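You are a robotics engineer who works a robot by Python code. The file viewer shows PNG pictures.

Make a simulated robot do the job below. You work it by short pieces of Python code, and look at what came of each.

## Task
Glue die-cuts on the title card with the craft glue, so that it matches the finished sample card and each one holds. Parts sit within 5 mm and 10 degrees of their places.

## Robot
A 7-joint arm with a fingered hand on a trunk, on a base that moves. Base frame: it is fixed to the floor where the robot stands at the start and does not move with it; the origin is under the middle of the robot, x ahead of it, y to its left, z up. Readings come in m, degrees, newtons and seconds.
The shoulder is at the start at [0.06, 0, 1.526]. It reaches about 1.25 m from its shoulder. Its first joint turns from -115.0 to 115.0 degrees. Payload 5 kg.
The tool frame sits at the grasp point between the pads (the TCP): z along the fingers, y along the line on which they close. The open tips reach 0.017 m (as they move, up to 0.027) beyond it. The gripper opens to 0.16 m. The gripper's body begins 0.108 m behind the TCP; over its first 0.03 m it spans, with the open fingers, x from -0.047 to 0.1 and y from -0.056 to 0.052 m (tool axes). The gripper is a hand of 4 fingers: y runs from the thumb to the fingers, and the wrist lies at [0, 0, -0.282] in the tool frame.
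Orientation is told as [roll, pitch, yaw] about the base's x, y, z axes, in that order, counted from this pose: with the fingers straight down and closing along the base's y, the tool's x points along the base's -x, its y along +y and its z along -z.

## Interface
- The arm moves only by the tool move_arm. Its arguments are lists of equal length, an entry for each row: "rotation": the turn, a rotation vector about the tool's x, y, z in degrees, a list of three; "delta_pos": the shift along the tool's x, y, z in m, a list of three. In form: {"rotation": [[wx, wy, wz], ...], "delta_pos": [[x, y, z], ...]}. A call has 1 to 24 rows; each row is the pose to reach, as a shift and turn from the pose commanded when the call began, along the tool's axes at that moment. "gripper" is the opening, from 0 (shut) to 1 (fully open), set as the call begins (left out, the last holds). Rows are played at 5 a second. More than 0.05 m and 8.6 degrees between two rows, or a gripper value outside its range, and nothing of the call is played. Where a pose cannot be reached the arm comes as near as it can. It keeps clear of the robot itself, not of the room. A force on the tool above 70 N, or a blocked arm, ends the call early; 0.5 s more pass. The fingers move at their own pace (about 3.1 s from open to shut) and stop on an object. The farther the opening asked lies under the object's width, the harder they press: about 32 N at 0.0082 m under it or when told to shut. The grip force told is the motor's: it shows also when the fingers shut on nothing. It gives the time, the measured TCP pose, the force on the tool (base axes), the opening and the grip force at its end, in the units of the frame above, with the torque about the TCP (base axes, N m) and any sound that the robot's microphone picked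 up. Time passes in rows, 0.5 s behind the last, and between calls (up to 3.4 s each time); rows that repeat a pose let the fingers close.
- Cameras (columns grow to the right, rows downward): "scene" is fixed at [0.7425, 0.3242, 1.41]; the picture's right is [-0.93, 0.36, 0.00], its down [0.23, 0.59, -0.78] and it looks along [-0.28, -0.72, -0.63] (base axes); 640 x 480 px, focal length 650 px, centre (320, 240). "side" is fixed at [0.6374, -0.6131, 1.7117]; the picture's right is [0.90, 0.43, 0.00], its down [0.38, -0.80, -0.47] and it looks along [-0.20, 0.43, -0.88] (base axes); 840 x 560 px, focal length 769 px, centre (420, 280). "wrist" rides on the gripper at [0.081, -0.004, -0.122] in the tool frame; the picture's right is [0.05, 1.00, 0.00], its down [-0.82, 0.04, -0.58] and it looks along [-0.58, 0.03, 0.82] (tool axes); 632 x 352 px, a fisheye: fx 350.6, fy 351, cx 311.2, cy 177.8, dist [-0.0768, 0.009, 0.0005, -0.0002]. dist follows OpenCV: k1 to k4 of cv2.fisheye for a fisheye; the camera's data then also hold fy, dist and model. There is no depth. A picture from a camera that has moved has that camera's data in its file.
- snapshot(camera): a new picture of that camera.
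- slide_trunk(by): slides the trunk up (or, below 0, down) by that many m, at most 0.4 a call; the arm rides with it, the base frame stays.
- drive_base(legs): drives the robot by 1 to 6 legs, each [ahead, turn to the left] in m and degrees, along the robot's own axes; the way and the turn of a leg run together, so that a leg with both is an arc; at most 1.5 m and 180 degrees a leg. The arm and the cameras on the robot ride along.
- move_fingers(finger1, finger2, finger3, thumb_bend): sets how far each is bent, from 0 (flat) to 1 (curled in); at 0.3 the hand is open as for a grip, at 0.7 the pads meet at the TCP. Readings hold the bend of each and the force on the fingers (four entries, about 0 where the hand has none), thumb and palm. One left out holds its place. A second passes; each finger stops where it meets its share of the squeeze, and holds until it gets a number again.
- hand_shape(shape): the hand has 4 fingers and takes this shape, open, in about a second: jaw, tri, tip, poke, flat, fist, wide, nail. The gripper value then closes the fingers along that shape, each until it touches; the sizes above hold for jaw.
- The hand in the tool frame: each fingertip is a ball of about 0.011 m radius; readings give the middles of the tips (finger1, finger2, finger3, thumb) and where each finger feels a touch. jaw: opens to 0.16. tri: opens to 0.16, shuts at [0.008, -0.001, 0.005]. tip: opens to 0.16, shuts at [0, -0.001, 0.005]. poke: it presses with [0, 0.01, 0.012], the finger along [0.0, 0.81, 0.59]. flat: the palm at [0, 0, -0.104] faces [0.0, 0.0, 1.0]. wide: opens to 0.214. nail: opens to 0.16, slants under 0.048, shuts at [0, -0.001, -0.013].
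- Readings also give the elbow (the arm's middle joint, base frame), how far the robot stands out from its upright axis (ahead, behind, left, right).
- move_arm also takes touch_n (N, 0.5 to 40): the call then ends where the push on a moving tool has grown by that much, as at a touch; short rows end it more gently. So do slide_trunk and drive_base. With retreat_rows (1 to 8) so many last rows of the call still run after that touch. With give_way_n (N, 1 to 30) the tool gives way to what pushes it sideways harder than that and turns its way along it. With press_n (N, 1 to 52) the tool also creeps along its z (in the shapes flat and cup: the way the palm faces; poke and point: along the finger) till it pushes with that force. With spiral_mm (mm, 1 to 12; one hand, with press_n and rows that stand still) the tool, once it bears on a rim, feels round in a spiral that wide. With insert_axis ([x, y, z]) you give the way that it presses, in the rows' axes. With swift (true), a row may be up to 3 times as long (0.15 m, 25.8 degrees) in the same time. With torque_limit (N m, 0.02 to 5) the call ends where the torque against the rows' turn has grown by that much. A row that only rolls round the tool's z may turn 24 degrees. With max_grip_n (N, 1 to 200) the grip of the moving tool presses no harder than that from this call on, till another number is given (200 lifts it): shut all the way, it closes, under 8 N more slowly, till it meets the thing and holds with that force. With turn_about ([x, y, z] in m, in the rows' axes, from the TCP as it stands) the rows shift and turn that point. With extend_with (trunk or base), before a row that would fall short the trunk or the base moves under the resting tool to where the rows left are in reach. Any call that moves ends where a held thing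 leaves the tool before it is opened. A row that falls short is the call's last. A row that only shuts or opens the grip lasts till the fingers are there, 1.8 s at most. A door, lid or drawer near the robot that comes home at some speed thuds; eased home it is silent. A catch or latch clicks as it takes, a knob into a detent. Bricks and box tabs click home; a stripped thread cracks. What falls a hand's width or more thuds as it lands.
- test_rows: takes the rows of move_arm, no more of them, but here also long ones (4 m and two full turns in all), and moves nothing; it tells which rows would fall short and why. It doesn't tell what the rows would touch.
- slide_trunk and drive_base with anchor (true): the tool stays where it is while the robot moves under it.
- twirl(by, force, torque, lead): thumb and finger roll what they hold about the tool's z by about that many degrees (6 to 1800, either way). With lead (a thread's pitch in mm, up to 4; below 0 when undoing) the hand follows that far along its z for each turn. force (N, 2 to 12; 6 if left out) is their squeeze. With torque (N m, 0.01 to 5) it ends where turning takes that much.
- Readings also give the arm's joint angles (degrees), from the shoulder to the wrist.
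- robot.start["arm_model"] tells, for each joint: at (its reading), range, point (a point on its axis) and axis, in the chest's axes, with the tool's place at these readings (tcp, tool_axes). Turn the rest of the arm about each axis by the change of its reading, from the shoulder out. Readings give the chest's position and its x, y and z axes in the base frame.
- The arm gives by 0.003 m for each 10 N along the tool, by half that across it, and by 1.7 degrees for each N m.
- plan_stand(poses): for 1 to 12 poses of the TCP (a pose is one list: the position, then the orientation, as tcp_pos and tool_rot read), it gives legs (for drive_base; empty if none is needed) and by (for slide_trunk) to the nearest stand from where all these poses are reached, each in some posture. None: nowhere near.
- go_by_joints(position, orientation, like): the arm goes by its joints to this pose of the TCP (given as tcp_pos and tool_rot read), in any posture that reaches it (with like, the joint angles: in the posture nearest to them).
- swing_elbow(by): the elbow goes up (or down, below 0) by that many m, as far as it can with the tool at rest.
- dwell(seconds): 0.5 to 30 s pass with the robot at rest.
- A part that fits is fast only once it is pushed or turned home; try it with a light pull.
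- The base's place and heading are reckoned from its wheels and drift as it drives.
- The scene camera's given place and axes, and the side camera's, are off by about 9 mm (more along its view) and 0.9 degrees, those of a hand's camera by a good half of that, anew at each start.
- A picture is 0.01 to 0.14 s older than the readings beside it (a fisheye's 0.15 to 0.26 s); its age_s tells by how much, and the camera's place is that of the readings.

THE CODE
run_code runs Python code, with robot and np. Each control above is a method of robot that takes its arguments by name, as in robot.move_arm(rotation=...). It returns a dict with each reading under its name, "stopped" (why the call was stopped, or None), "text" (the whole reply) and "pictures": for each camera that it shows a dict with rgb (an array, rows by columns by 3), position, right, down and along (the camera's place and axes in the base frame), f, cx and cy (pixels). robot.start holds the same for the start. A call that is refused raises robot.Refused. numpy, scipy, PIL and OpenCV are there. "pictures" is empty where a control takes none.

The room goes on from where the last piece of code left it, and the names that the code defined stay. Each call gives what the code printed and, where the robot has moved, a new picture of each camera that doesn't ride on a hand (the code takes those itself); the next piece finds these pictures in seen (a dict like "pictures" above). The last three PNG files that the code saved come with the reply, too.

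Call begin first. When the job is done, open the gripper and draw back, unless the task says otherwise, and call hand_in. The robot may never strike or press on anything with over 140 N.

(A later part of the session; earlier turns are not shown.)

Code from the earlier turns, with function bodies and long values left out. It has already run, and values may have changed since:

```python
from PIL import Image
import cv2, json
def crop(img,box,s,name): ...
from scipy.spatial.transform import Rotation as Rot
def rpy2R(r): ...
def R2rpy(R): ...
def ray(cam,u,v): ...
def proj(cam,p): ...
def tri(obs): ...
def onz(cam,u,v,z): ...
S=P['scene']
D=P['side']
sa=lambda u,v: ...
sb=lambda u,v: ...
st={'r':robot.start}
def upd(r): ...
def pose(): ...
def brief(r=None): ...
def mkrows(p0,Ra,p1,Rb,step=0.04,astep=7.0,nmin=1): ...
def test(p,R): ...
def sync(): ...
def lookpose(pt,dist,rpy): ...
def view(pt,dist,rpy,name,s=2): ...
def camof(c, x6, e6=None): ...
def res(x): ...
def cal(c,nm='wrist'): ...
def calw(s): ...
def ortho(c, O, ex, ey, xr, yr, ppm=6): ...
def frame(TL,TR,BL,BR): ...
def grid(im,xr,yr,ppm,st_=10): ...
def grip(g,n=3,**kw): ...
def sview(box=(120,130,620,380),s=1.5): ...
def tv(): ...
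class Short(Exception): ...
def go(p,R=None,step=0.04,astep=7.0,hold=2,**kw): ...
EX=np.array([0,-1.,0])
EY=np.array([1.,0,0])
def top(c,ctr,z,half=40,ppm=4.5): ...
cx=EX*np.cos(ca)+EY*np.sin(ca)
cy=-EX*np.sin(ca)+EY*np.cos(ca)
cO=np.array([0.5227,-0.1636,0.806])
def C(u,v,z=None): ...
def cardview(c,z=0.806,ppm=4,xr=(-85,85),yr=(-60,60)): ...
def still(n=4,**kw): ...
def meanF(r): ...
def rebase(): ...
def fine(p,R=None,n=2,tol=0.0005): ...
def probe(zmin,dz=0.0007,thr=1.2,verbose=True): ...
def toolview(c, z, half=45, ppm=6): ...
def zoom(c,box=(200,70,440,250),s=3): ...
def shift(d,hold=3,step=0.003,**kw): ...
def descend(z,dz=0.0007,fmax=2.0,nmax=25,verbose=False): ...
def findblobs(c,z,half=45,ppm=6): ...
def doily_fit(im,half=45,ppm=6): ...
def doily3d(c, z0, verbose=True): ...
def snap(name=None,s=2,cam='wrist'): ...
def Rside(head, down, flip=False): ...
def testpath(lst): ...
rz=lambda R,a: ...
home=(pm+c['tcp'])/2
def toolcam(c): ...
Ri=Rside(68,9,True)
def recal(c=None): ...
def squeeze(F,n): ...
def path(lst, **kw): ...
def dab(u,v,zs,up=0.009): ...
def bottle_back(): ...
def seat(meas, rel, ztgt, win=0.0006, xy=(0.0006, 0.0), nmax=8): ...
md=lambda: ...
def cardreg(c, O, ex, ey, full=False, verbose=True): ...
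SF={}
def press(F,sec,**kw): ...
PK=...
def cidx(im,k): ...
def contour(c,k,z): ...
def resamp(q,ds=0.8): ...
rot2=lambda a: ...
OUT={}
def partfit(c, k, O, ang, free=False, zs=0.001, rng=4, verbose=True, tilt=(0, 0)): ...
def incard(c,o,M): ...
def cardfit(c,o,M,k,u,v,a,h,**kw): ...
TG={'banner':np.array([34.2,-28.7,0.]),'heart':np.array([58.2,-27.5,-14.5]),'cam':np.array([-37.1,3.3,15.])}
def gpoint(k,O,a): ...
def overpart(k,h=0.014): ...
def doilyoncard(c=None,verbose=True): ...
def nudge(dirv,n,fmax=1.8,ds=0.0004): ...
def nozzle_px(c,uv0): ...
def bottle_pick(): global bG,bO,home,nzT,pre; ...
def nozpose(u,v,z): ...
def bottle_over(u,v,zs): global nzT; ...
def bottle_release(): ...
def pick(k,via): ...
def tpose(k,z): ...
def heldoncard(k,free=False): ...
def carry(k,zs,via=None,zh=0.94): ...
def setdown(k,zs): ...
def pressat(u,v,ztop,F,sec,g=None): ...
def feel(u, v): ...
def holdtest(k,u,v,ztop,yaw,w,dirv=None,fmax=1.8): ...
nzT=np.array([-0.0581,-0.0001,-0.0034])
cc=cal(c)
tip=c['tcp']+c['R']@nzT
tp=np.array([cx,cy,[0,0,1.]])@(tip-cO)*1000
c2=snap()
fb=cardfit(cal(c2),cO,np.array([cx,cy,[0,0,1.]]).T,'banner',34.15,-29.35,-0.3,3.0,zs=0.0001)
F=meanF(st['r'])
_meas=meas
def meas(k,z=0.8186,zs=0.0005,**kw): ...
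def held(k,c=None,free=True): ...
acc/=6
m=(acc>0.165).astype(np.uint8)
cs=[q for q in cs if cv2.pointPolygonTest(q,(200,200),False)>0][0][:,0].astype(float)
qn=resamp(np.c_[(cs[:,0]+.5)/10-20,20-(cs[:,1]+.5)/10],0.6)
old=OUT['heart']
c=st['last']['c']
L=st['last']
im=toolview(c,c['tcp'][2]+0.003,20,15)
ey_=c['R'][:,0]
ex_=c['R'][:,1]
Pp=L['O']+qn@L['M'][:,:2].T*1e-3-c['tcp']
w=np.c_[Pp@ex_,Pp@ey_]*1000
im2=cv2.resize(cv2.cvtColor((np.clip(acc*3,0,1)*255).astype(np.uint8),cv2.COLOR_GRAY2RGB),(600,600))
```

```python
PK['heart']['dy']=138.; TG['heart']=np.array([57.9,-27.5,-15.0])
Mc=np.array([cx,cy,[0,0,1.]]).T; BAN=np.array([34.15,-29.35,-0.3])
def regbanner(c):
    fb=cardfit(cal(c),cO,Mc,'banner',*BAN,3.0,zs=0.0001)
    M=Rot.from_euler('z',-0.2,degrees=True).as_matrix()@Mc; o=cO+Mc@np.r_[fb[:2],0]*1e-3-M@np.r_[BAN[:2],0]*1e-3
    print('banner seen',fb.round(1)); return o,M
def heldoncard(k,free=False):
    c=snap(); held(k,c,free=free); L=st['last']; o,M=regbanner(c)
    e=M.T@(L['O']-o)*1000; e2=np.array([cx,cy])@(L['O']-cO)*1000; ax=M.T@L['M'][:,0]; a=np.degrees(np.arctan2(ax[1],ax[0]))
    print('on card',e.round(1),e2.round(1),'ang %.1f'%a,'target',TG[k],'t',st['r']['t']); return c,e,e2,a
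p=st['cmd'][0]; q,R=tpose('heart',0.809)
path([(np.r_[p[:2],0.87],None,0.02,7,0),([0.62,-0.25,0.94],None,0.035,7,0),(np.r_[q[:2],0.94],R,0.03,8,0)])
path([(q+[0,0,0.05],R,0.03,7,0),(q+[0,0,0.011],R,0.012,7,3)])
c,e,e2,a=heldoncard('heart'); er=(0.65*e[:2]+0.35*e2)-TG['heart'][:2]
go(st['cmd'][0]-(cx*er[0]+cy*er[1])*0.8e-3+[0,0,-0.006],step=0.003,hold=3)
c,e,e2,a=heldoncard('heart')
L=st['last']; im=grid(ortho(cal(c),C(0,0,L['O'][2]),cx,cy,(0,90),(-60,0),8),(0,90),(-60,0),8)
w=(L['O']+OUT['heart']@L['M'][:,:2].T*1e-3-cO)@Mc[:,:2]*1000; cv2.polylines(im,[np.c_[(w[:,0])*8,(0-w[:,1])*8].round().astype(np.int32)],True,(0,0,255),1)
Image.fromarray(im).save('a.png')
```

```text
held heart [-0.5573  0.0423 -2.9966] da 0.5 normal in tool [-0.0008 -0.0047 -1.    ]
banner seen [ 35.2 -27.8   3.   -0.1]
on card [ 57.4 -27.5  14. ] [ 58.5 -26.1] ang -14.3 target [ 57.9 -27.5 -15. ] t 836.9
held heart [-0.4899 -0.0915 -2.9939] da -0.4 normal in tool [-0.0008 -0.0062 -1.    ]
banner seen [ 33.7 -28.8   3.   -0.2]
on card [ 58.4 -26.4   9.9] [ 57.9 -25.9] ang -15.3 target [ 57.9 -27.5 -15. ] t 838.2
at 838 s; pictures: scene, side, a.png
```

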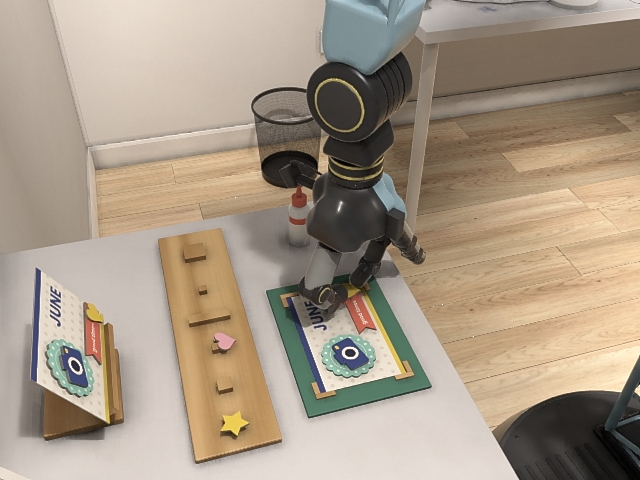

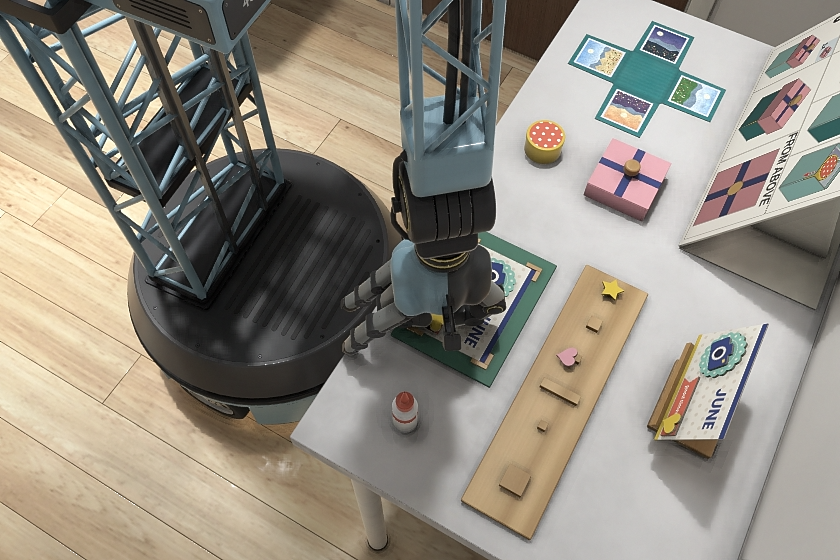

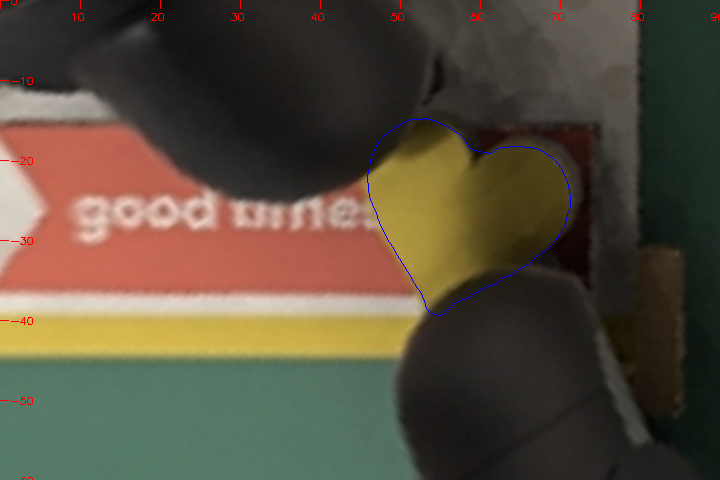

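```python
shift(-cy*0.0011-cx*0.0003,hold=1)
k='heart'; zs=0.8092
descend(zs-0.0025,dz=0.0012,fmax=0.9,verbose=True); print(st['r']['finger forces'],st['r']['touch'])
c,e,e2,a=heldoncard(k)
assert np.abs(e[:2]-TG[k][:2]).max()<2.8 and abs(a-TG[k][2])<4
r=grip((PK[k]['w']-1)/160,3); print(r['t'],r['opening'],meanF(r))
shift([0,0,0.018],step=0.004,hold=2)
c=snap(); o,M=regbanner(c); f_=cardfit(cal(c),o,M,k,*TG[k],5.9,zs=0.00005); print('lies at',f_.round(1))
Image.fromarray(cardview(cal(c),0.812,6)).save('a.png')
assert np.abs(f_[:2]-TG[k][:2]).max()<3 and abs(f_[3]-TG[k][2])<6
ty=Mc[:,:2].T@st['cmd'][1][:,1]
r=pressat(f_[0]-11*ty[0],f_[1]-11*ty[1],0.812,7,14.4,g=0.025); print(r['touch'])
```

```text
[0.4913, -0.2183, 0.8105] [-0.2  -0.16  1.24]
[0.4913, -0.2185, 0.8102] [-0.14  0.08  2.66]
touch [0.4913, -0.2185, 0.8102] [-0.14  0.08  2.66]
[0.0, 3.9, 0.1, 0.0, 3.5, 0.0] [None, [-0.0005, 0.0112, -0.0014], None, [-0.0016, -0.0135, -0.0017]]
held heart [-0.766   0.4014 -2.9972] da 2.2 normal in tool [-0.0005 -0.0045 -1.    ]
banner seen [ 34.8 -29.3   3.   -0.3]
on card [ 57.5 -28.9   5.3] [ 58.2 -28.9] ang -12.6 target [ 57.9 -27.5 -15. ] t 841.8
843.5 0.0222 [ 0.07 -0.18  0.7 ]
banner seen [ 33.1 -30.5   3.   -0.8]
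lies at [ 58.4 -27.6   5.9 -15.9]
press 853.5 [0.5013, -0.2154, 0.812] [-0.18 -0.07  6.54] [0.0, 6.7, 0.0, 0.0, 0.0, 0.1] None
press 858.6 [0.5017, -0.2154, 0.8107] [ 0.09 -0.04  6.75] [0.0, 5.8, 0.1, 0.0, 0.1, 0.0] None
press 863.6 [0.5019, -0.2162, 0.8122] [-0.25  0.12  7.24] [0.0, 8.6, 0.1, 0.0, 0.0, 0.0] None
[None, [0.0002, 0.0135, -0.0014], None, None]
at 864 s; pictures: scene, side, a.png
```

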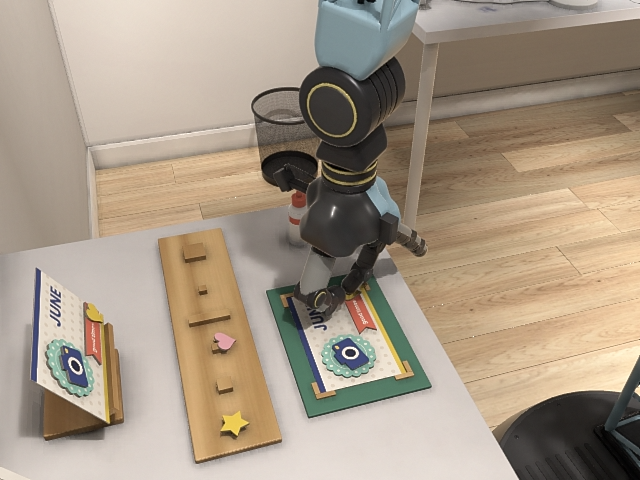

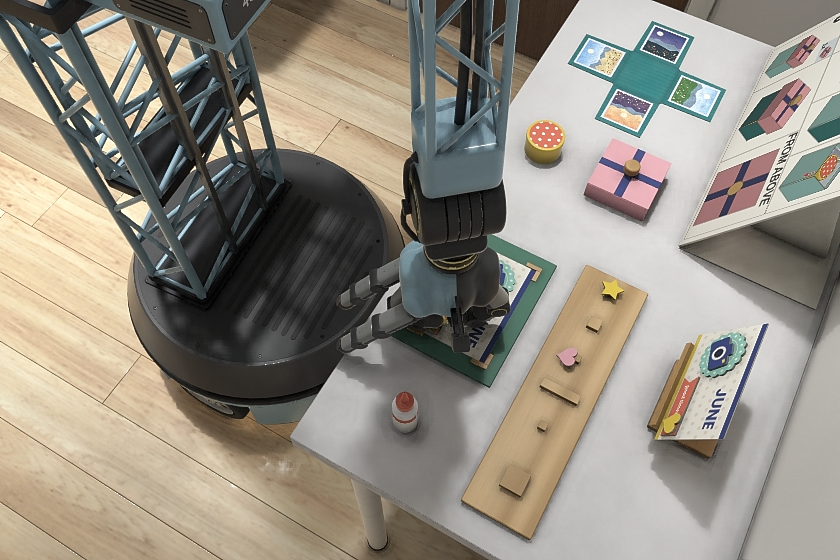

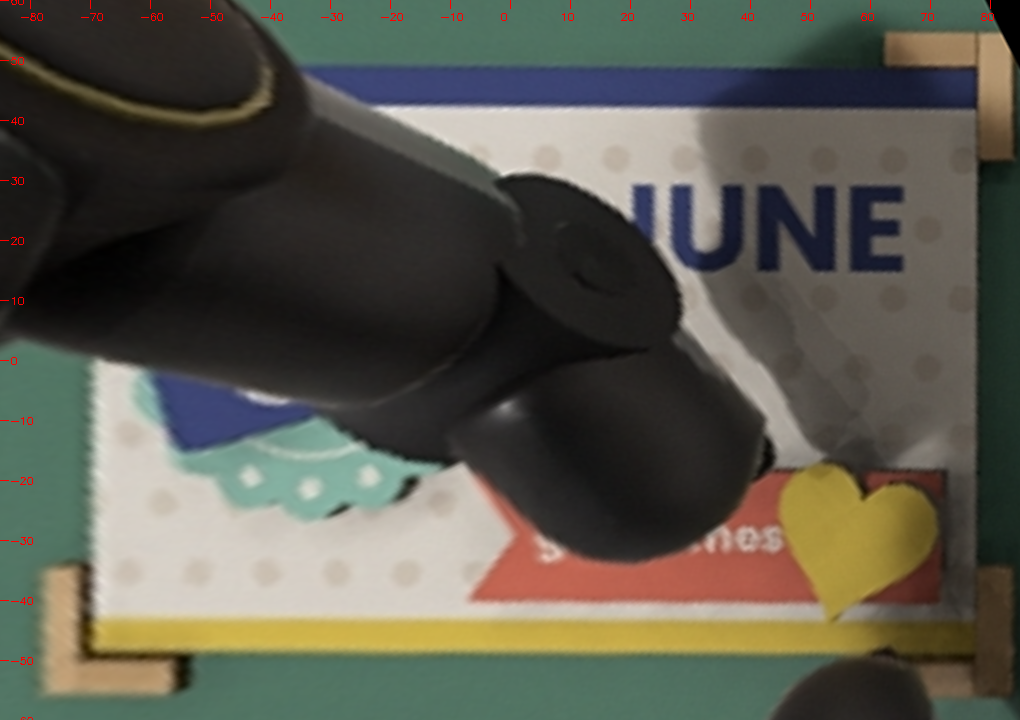

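```python
shift([0,0,0.012],step=0.004,hold=1); shift([0,0,0.02],step=0.01,hold=2); sync(); recal()
go(C(30,0,0.95),[0,0,115],gripper=0.8); go(C(0,0,0.95),[0,0,176])
p,R=lookpose(C(0,0),0.25,[0,18,176]); print(p); go(p,R); upd(robot.dwell(seconds=30))
def survey(c):
    o,M=cardreg(cal(c),cO,cx,cy); print('doily',doilyoncard(c,False).round(1),'target (-37.2,4.1)')
    for k,h in (('banner',2.9),('cam',5.7),('heart',5.8)): print(k,cardfit(cal(c),o,M,k,*TG[k],h,zs=0.00005).round(1),'target',TG[k])
    return o,M
c=snap('w28'); o,M=survey(c)
so,sM=SF['w3']
Image.fromarray(np.vstack([grid(ortho(cal(c),o+M[:,2]*0.004,M[:,0],M[:,1],(-85,85),(-56,56),5.5),(-85,85),(-56,56),5.5),grid(ortho(calw('w3'),so+sM[:,2]*0.004,sM[:,0],sM[:,1],(-85,85),(-56,56),5.5),(-85,85),(-56,56),5.5)])).save('a.png')
```

```text
[ 0.5578 -0.1627  0.9032]
card shift mm [ 0.1395 -0.666   0.4297] rot [-0.0432  0.0966 -0.2715] n 13 rms 0.56
doily [-35.9   4.2   1.2] target (-37.2,4.1)
banner [ 34.1 -29.1   2.9   0.4] target [ 34.2 -28.7   0. ]
cam [-37.1   4.    5.7  16.7] target [-36.8   3.3  15.1]
heart [ 58.9 -27.6   5.8 -16.1] target [ 57.9 -27.5 -15. ]
at 902 s; pictures: scene, side, w28.png, a.png
```

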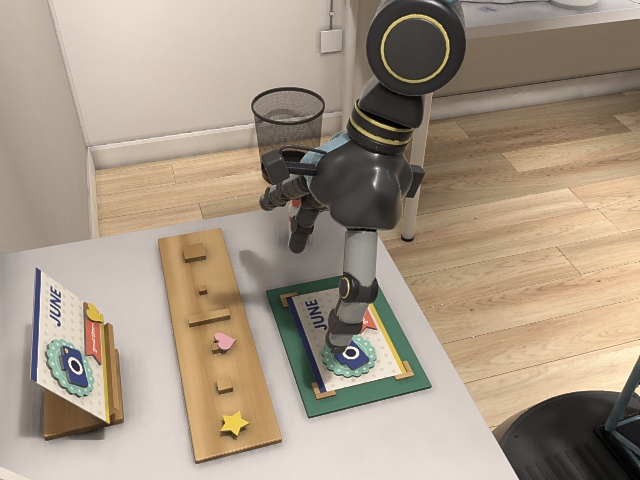

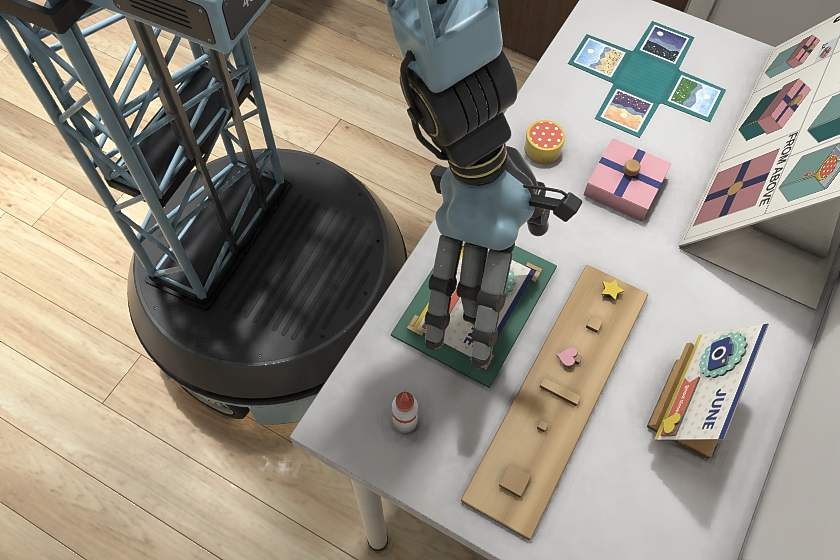

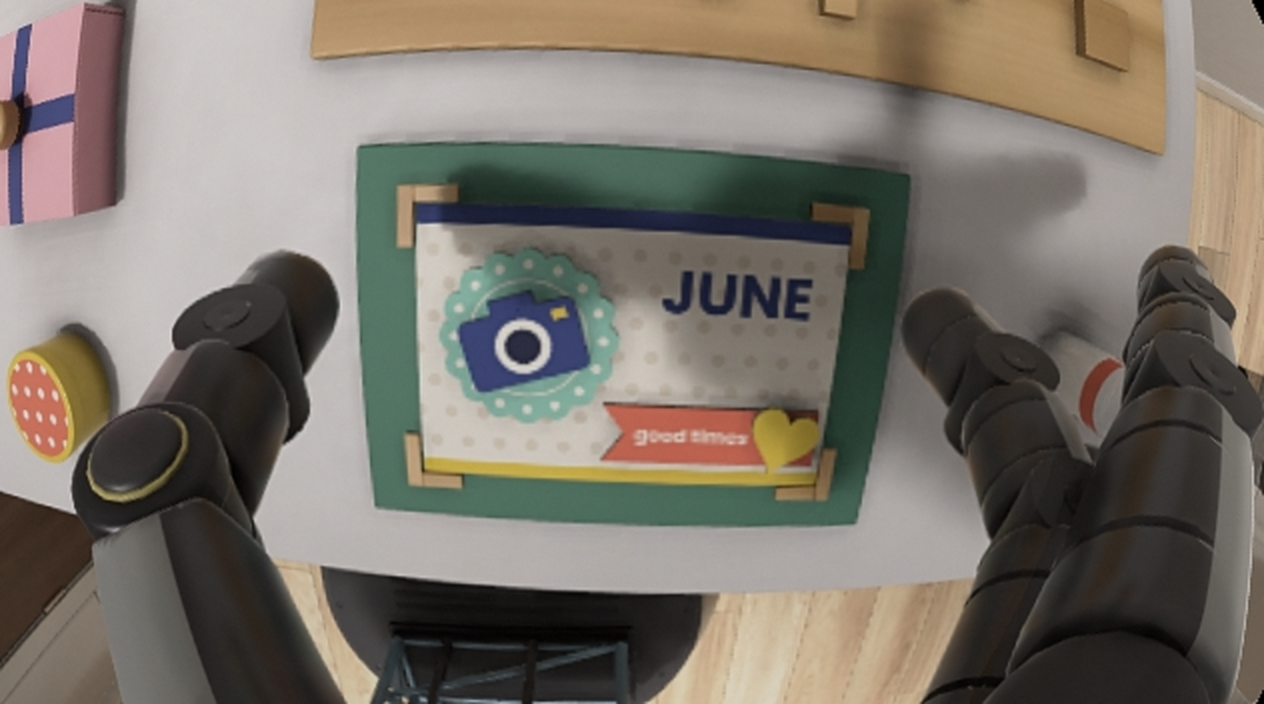

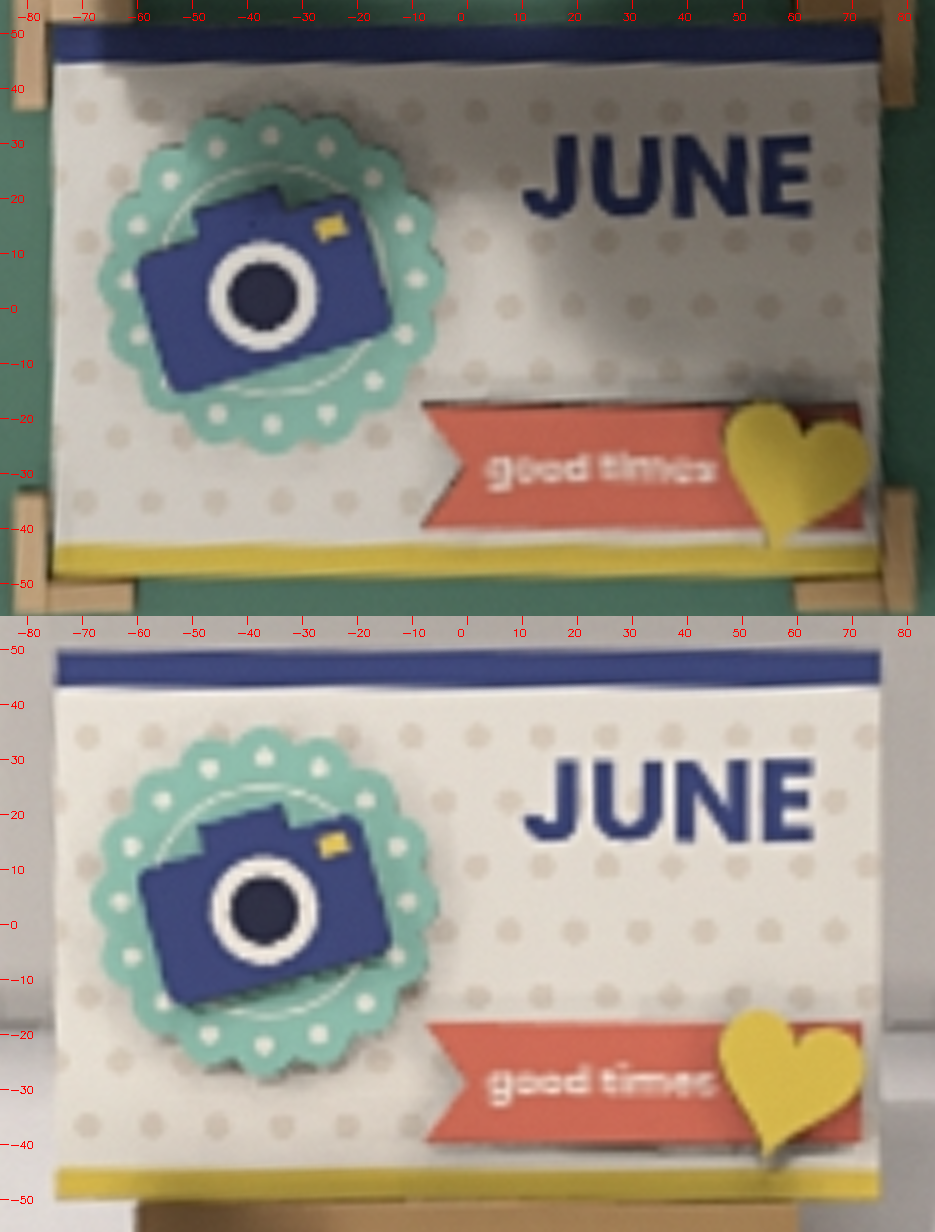

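```python
upd(robot.dwell(seconds=30)); upd(robot.dwell(seconds=30))
go(C(-20,0,0.95),[0,0,176],gripper=0.25); go(C(-30,0,0.95),[0,0,102]); still(5)
w=rot2(16.7)@PK['cam']['g']
c1=holdtest('cam',-37.1+w[0],3.9+w[1],0.812,16.7-4.25+90,30.7,fmax=1.4)
print('under load',cardfit(cal(c1),cO,Mc,'cam',*TG['cam'],5.7,zs=0.00005).round(1),cardfit(cal(c1),cO,Mc,'banner',*BAN,2.9,zs=0.00005).round(1))
w=rot2(-15.5)@PK['heart']['g']
c2=holdtest('heart',58.6+w[0],-27.8+w[1],0.8122,-15.5-4.25+137,23.1,fmax=1.0)
c=snap(); o,M=regbanner(c); print(cardfit(cal(c),o,M,'heart',*TG['heart'],5.8,zs=0.00005).round(1))
```

```text
pinch [0.5294, -0.1269, 0.8083] 0.0222 [0.1, 2.4, 0.1, 0.0, 2.9, 0.1] [None, [-0.0052, 0.0136, -0.0022], None, [-0.0002, -0.0171, -0.0019]] [0.31 0.3  0.73]
1 0 side 0.63 up 0.64 [0.0, 2.4, 0.1, 0.1, 3.0, 0.0] 0.0211 -0.025
1 1 side 2.45 up 0.85 [0.1, 1.4, 0.0, 0.0, 4.6, 0.0] 0.0211 -0.025
-1 0 side -0.42 up 0.46 [0.1, 2.5, 0.0, 0.0, 2.7, 0.0] 0.0211 -0.025
-1 1 side 0.75 up 0.52 [0.0, 2.8, 0.0, 0.0, 2.4, 0.0] 0.0213 -0.025
-1 2 side 0.15 up 0.68 [0.0, 2.8, 0.0, 0.1, 2.4, 0.0] 0.0213 -0.025
-1 3 side 1.76 up 0.13 [0.1, 3.6, 0.0, 0.1, 1.6, 0.0] 0.0216 -0.025
under load [-39.2   1.9   5.7  16.3] [ 32.4 -32.    2.9  -0.5]
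pinch [0.4904, -0.2172, 0.8093] 0.0168 [0.0, 1.9, 0.0, 0.0, 1.9, 0.0] [None, [-0.0071, 0.0116, -0.0024], None, [-0.0013, -0.0123, -0.0025]] [ 0.2  -0.04  0.18]
1 0 side -0.10 up 0.12 [0.0, 1.9, 0.0, 0.1, 1.9, 0.0] 0.0179 -0.0221
1 1 side 1.63 up -0.18 [0.1, 1.1, 0.0, 0.0, 2.7, 0.0] 0.0179 -0.0221
-1 0 side 0.27 up -0.09 [0.1, 1.9, 0.1, 0.2, 1.7, 0.0] 0.0179 -0.0221
-1 1 side -0.20 up 0.05 [0.0, 1.7, 0.0, 0.0, 1.7, 0.0] 0.0179 -0.0221
-1 2 side 1.10 up 0.01 [0.0, 2.5, 0.1, 0.1, 1.1, 0.1] 0.0193 -0.0212
banner seen [ 33.3 -31.1   3.   -1.3]
[ 58.3 -27.9   5.8 -16.1]
at 1009 s; pictures: scene, side
```

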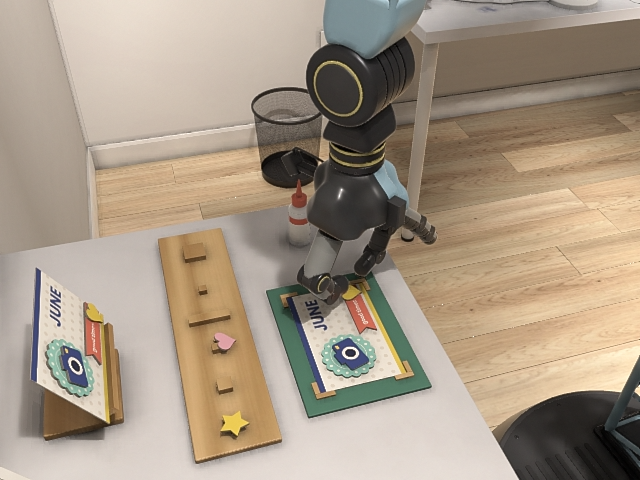

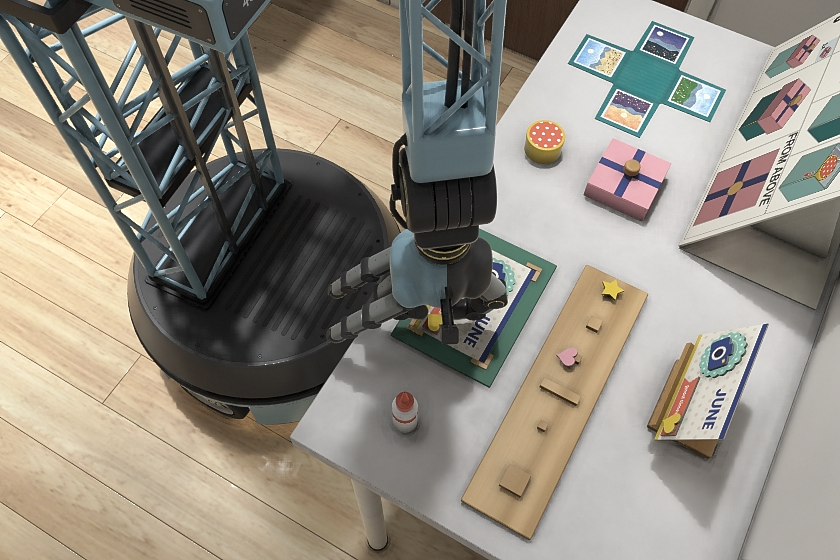

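```python
go(C(40,-10,0.95),[0,0,115],gripper=0.8); go(C(0,0,0.95),[0,0,176])
p,R=lookpose(C(0,0),0.25,[0,18,176]); go(p,R); still(3); c=snap(); o,M=survey(c)
Image.fromarray(cardview(cal(c),0.81,6)).save('a.png')
go([0.52,-0.17,1.0],[0,0,170]); go([0.42,-0.35,1.10],[0,0,110])
upd(robot.hand_shape(shape='jaw'))
go([0.32,-0.50,1.12],[0,0,100],gripper=1.0); upd(robot.dwell(seconds=2)); brief()
s1=snap(cam='scene'); s2=snap(cam='side')
Image.fromarray(np.hstack([S['rgb'][160:,:450],s1['rgb'][160:,:450]])).resize((1440,512),Image.LANCZOS).save('b.png')
Image.fromarray(np.hstack([D['rgb'][:,360:],s2['rgb'][:,360:]])).resize((1440,840),Image.LANCZOS).save('c.png')
```

```text
card shift mm [ 0.2603 -0.4286 -0.4662] rot [ 0.0147  0.1082 -0.6198] n 12 rms 0.47
doily [-35.9   4.1   0.9] target (-37.2,4.1)
banner [ 34.1 -29.2   2.9   0.2] target [ 34.2 -28.7   0. ]
cam [-37.    4.    5.7  16.7] target [-36.8   3.3  15.1]
heart [ 58.8 -27.7   5.8 -15.8] target [ 57.9 -27.5 -15. ]
{'t': 1023.1, 'stopped': None, 'tcp_pos': [0.3206, -0.4987, 1.1199], 'tool_rot': [-0.2, -0.1, 100.2], 'wrist_force': [0.3, -0.6, 0.2], 'opening': 0.1596, 'finger_force': 0.1, 'joint angles': [34.5, 21.7, -33.6, 115.2, 16.2, 47.6, 92.6]} []
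at 1023 s; pictures: scene, side, a.png, b.png, c.png
```

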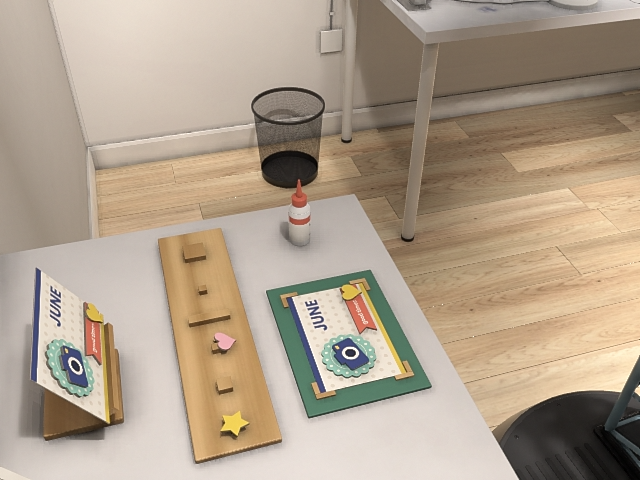

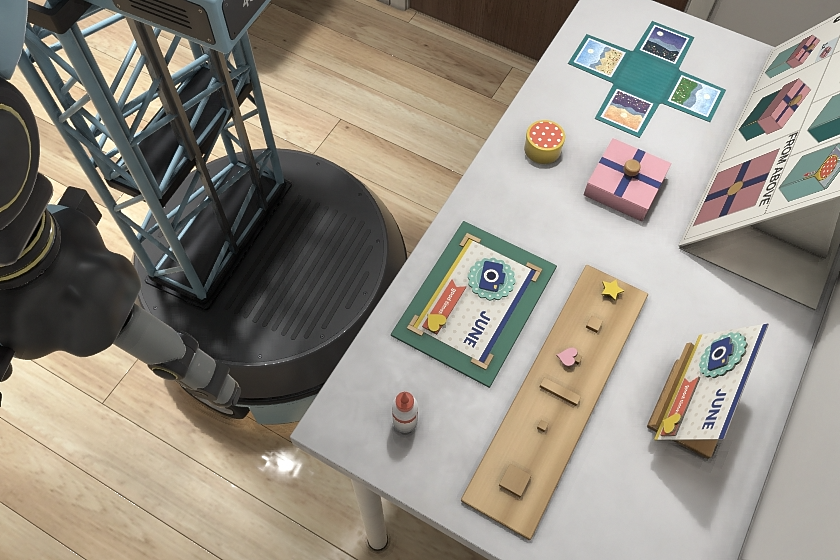

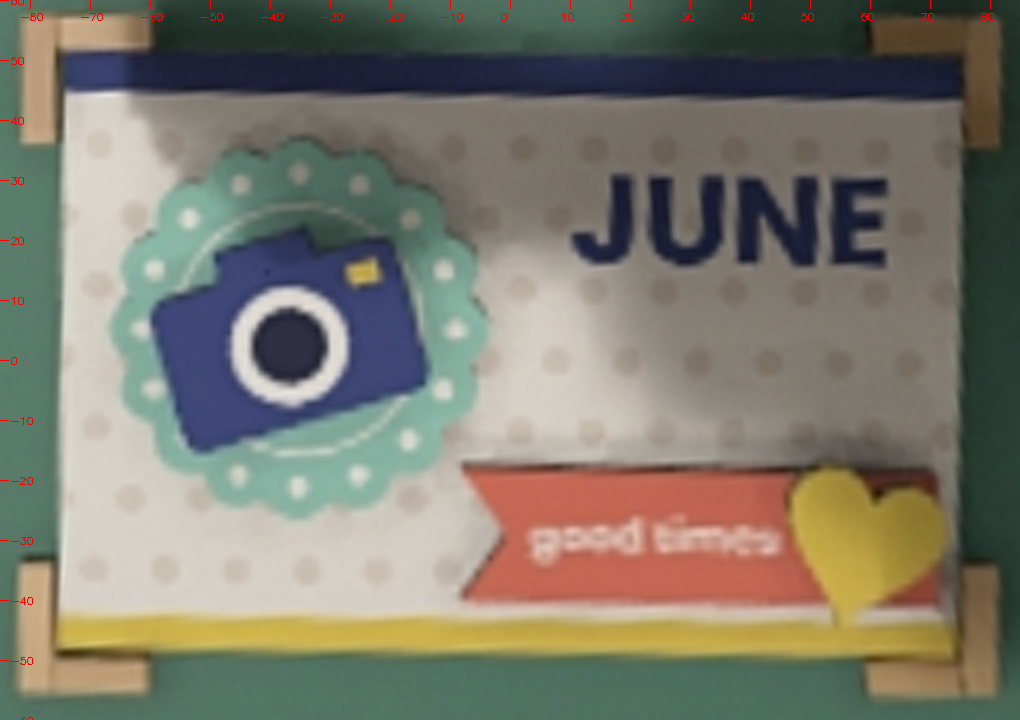

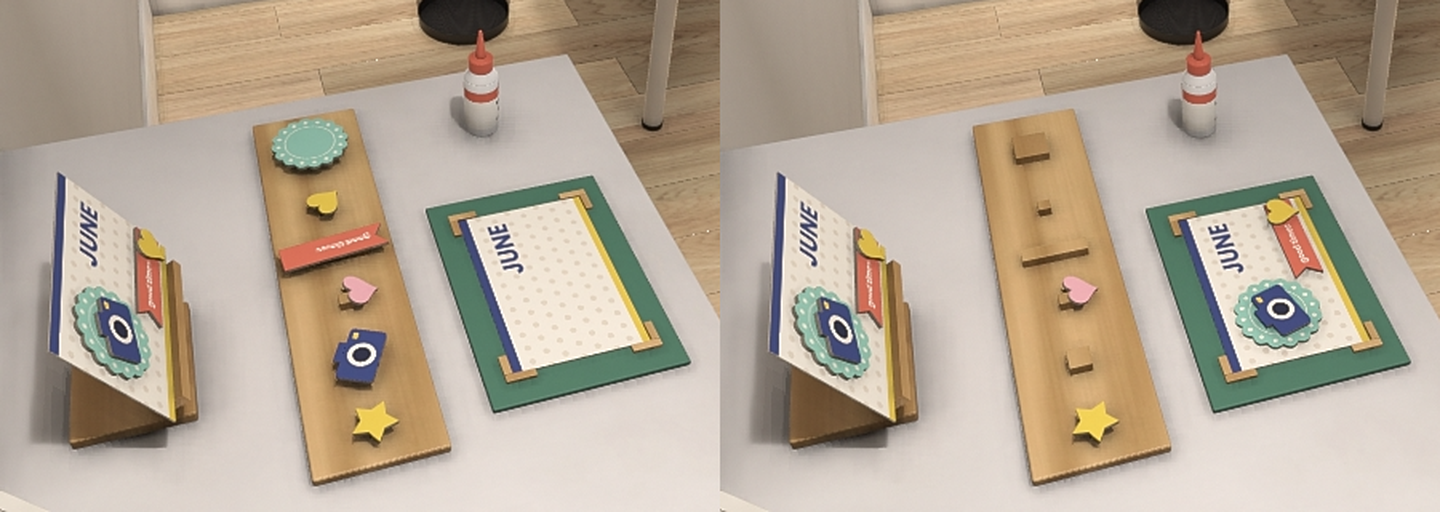

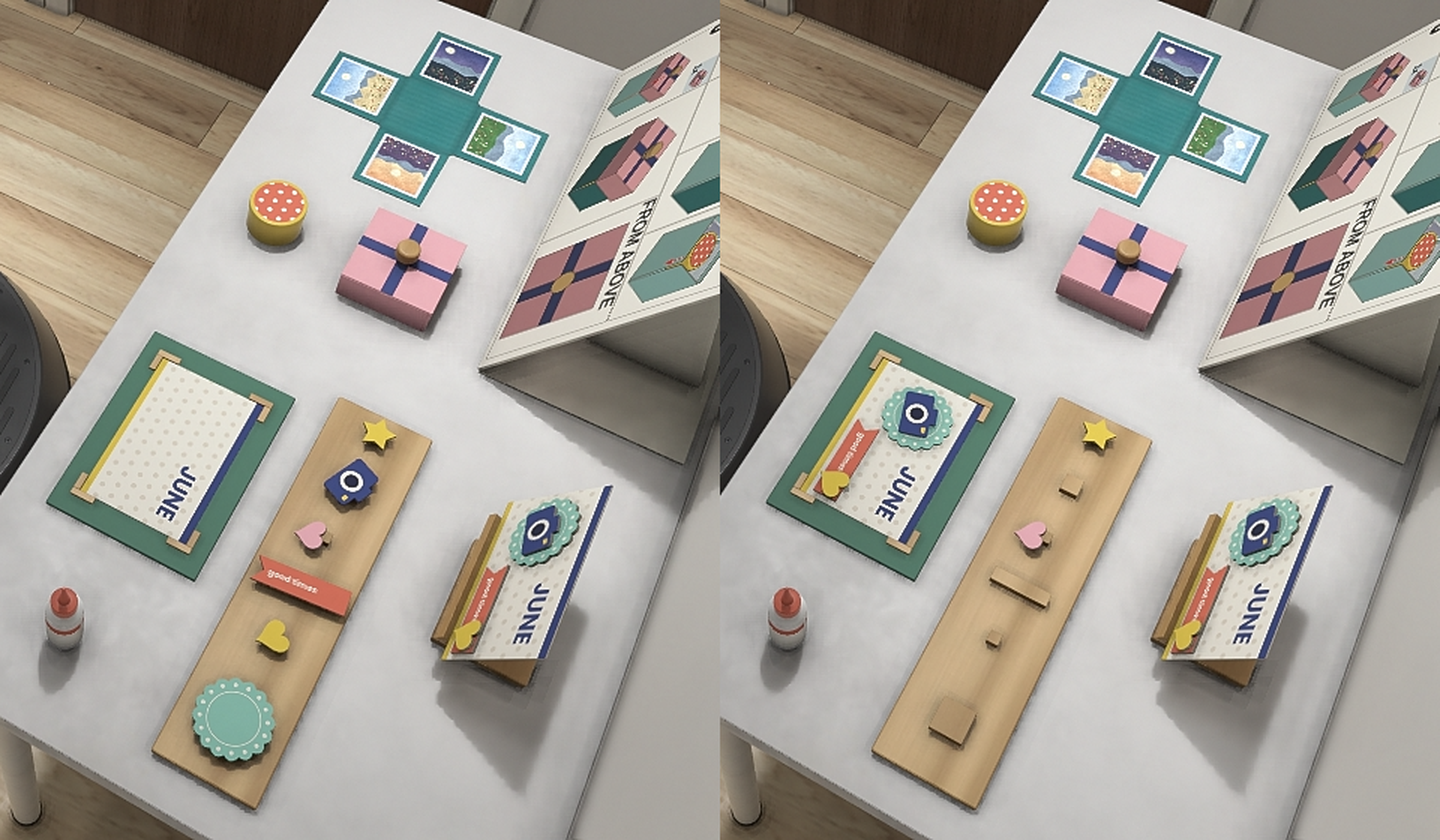

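Request:
hand_in()

```text
Handed in.
```

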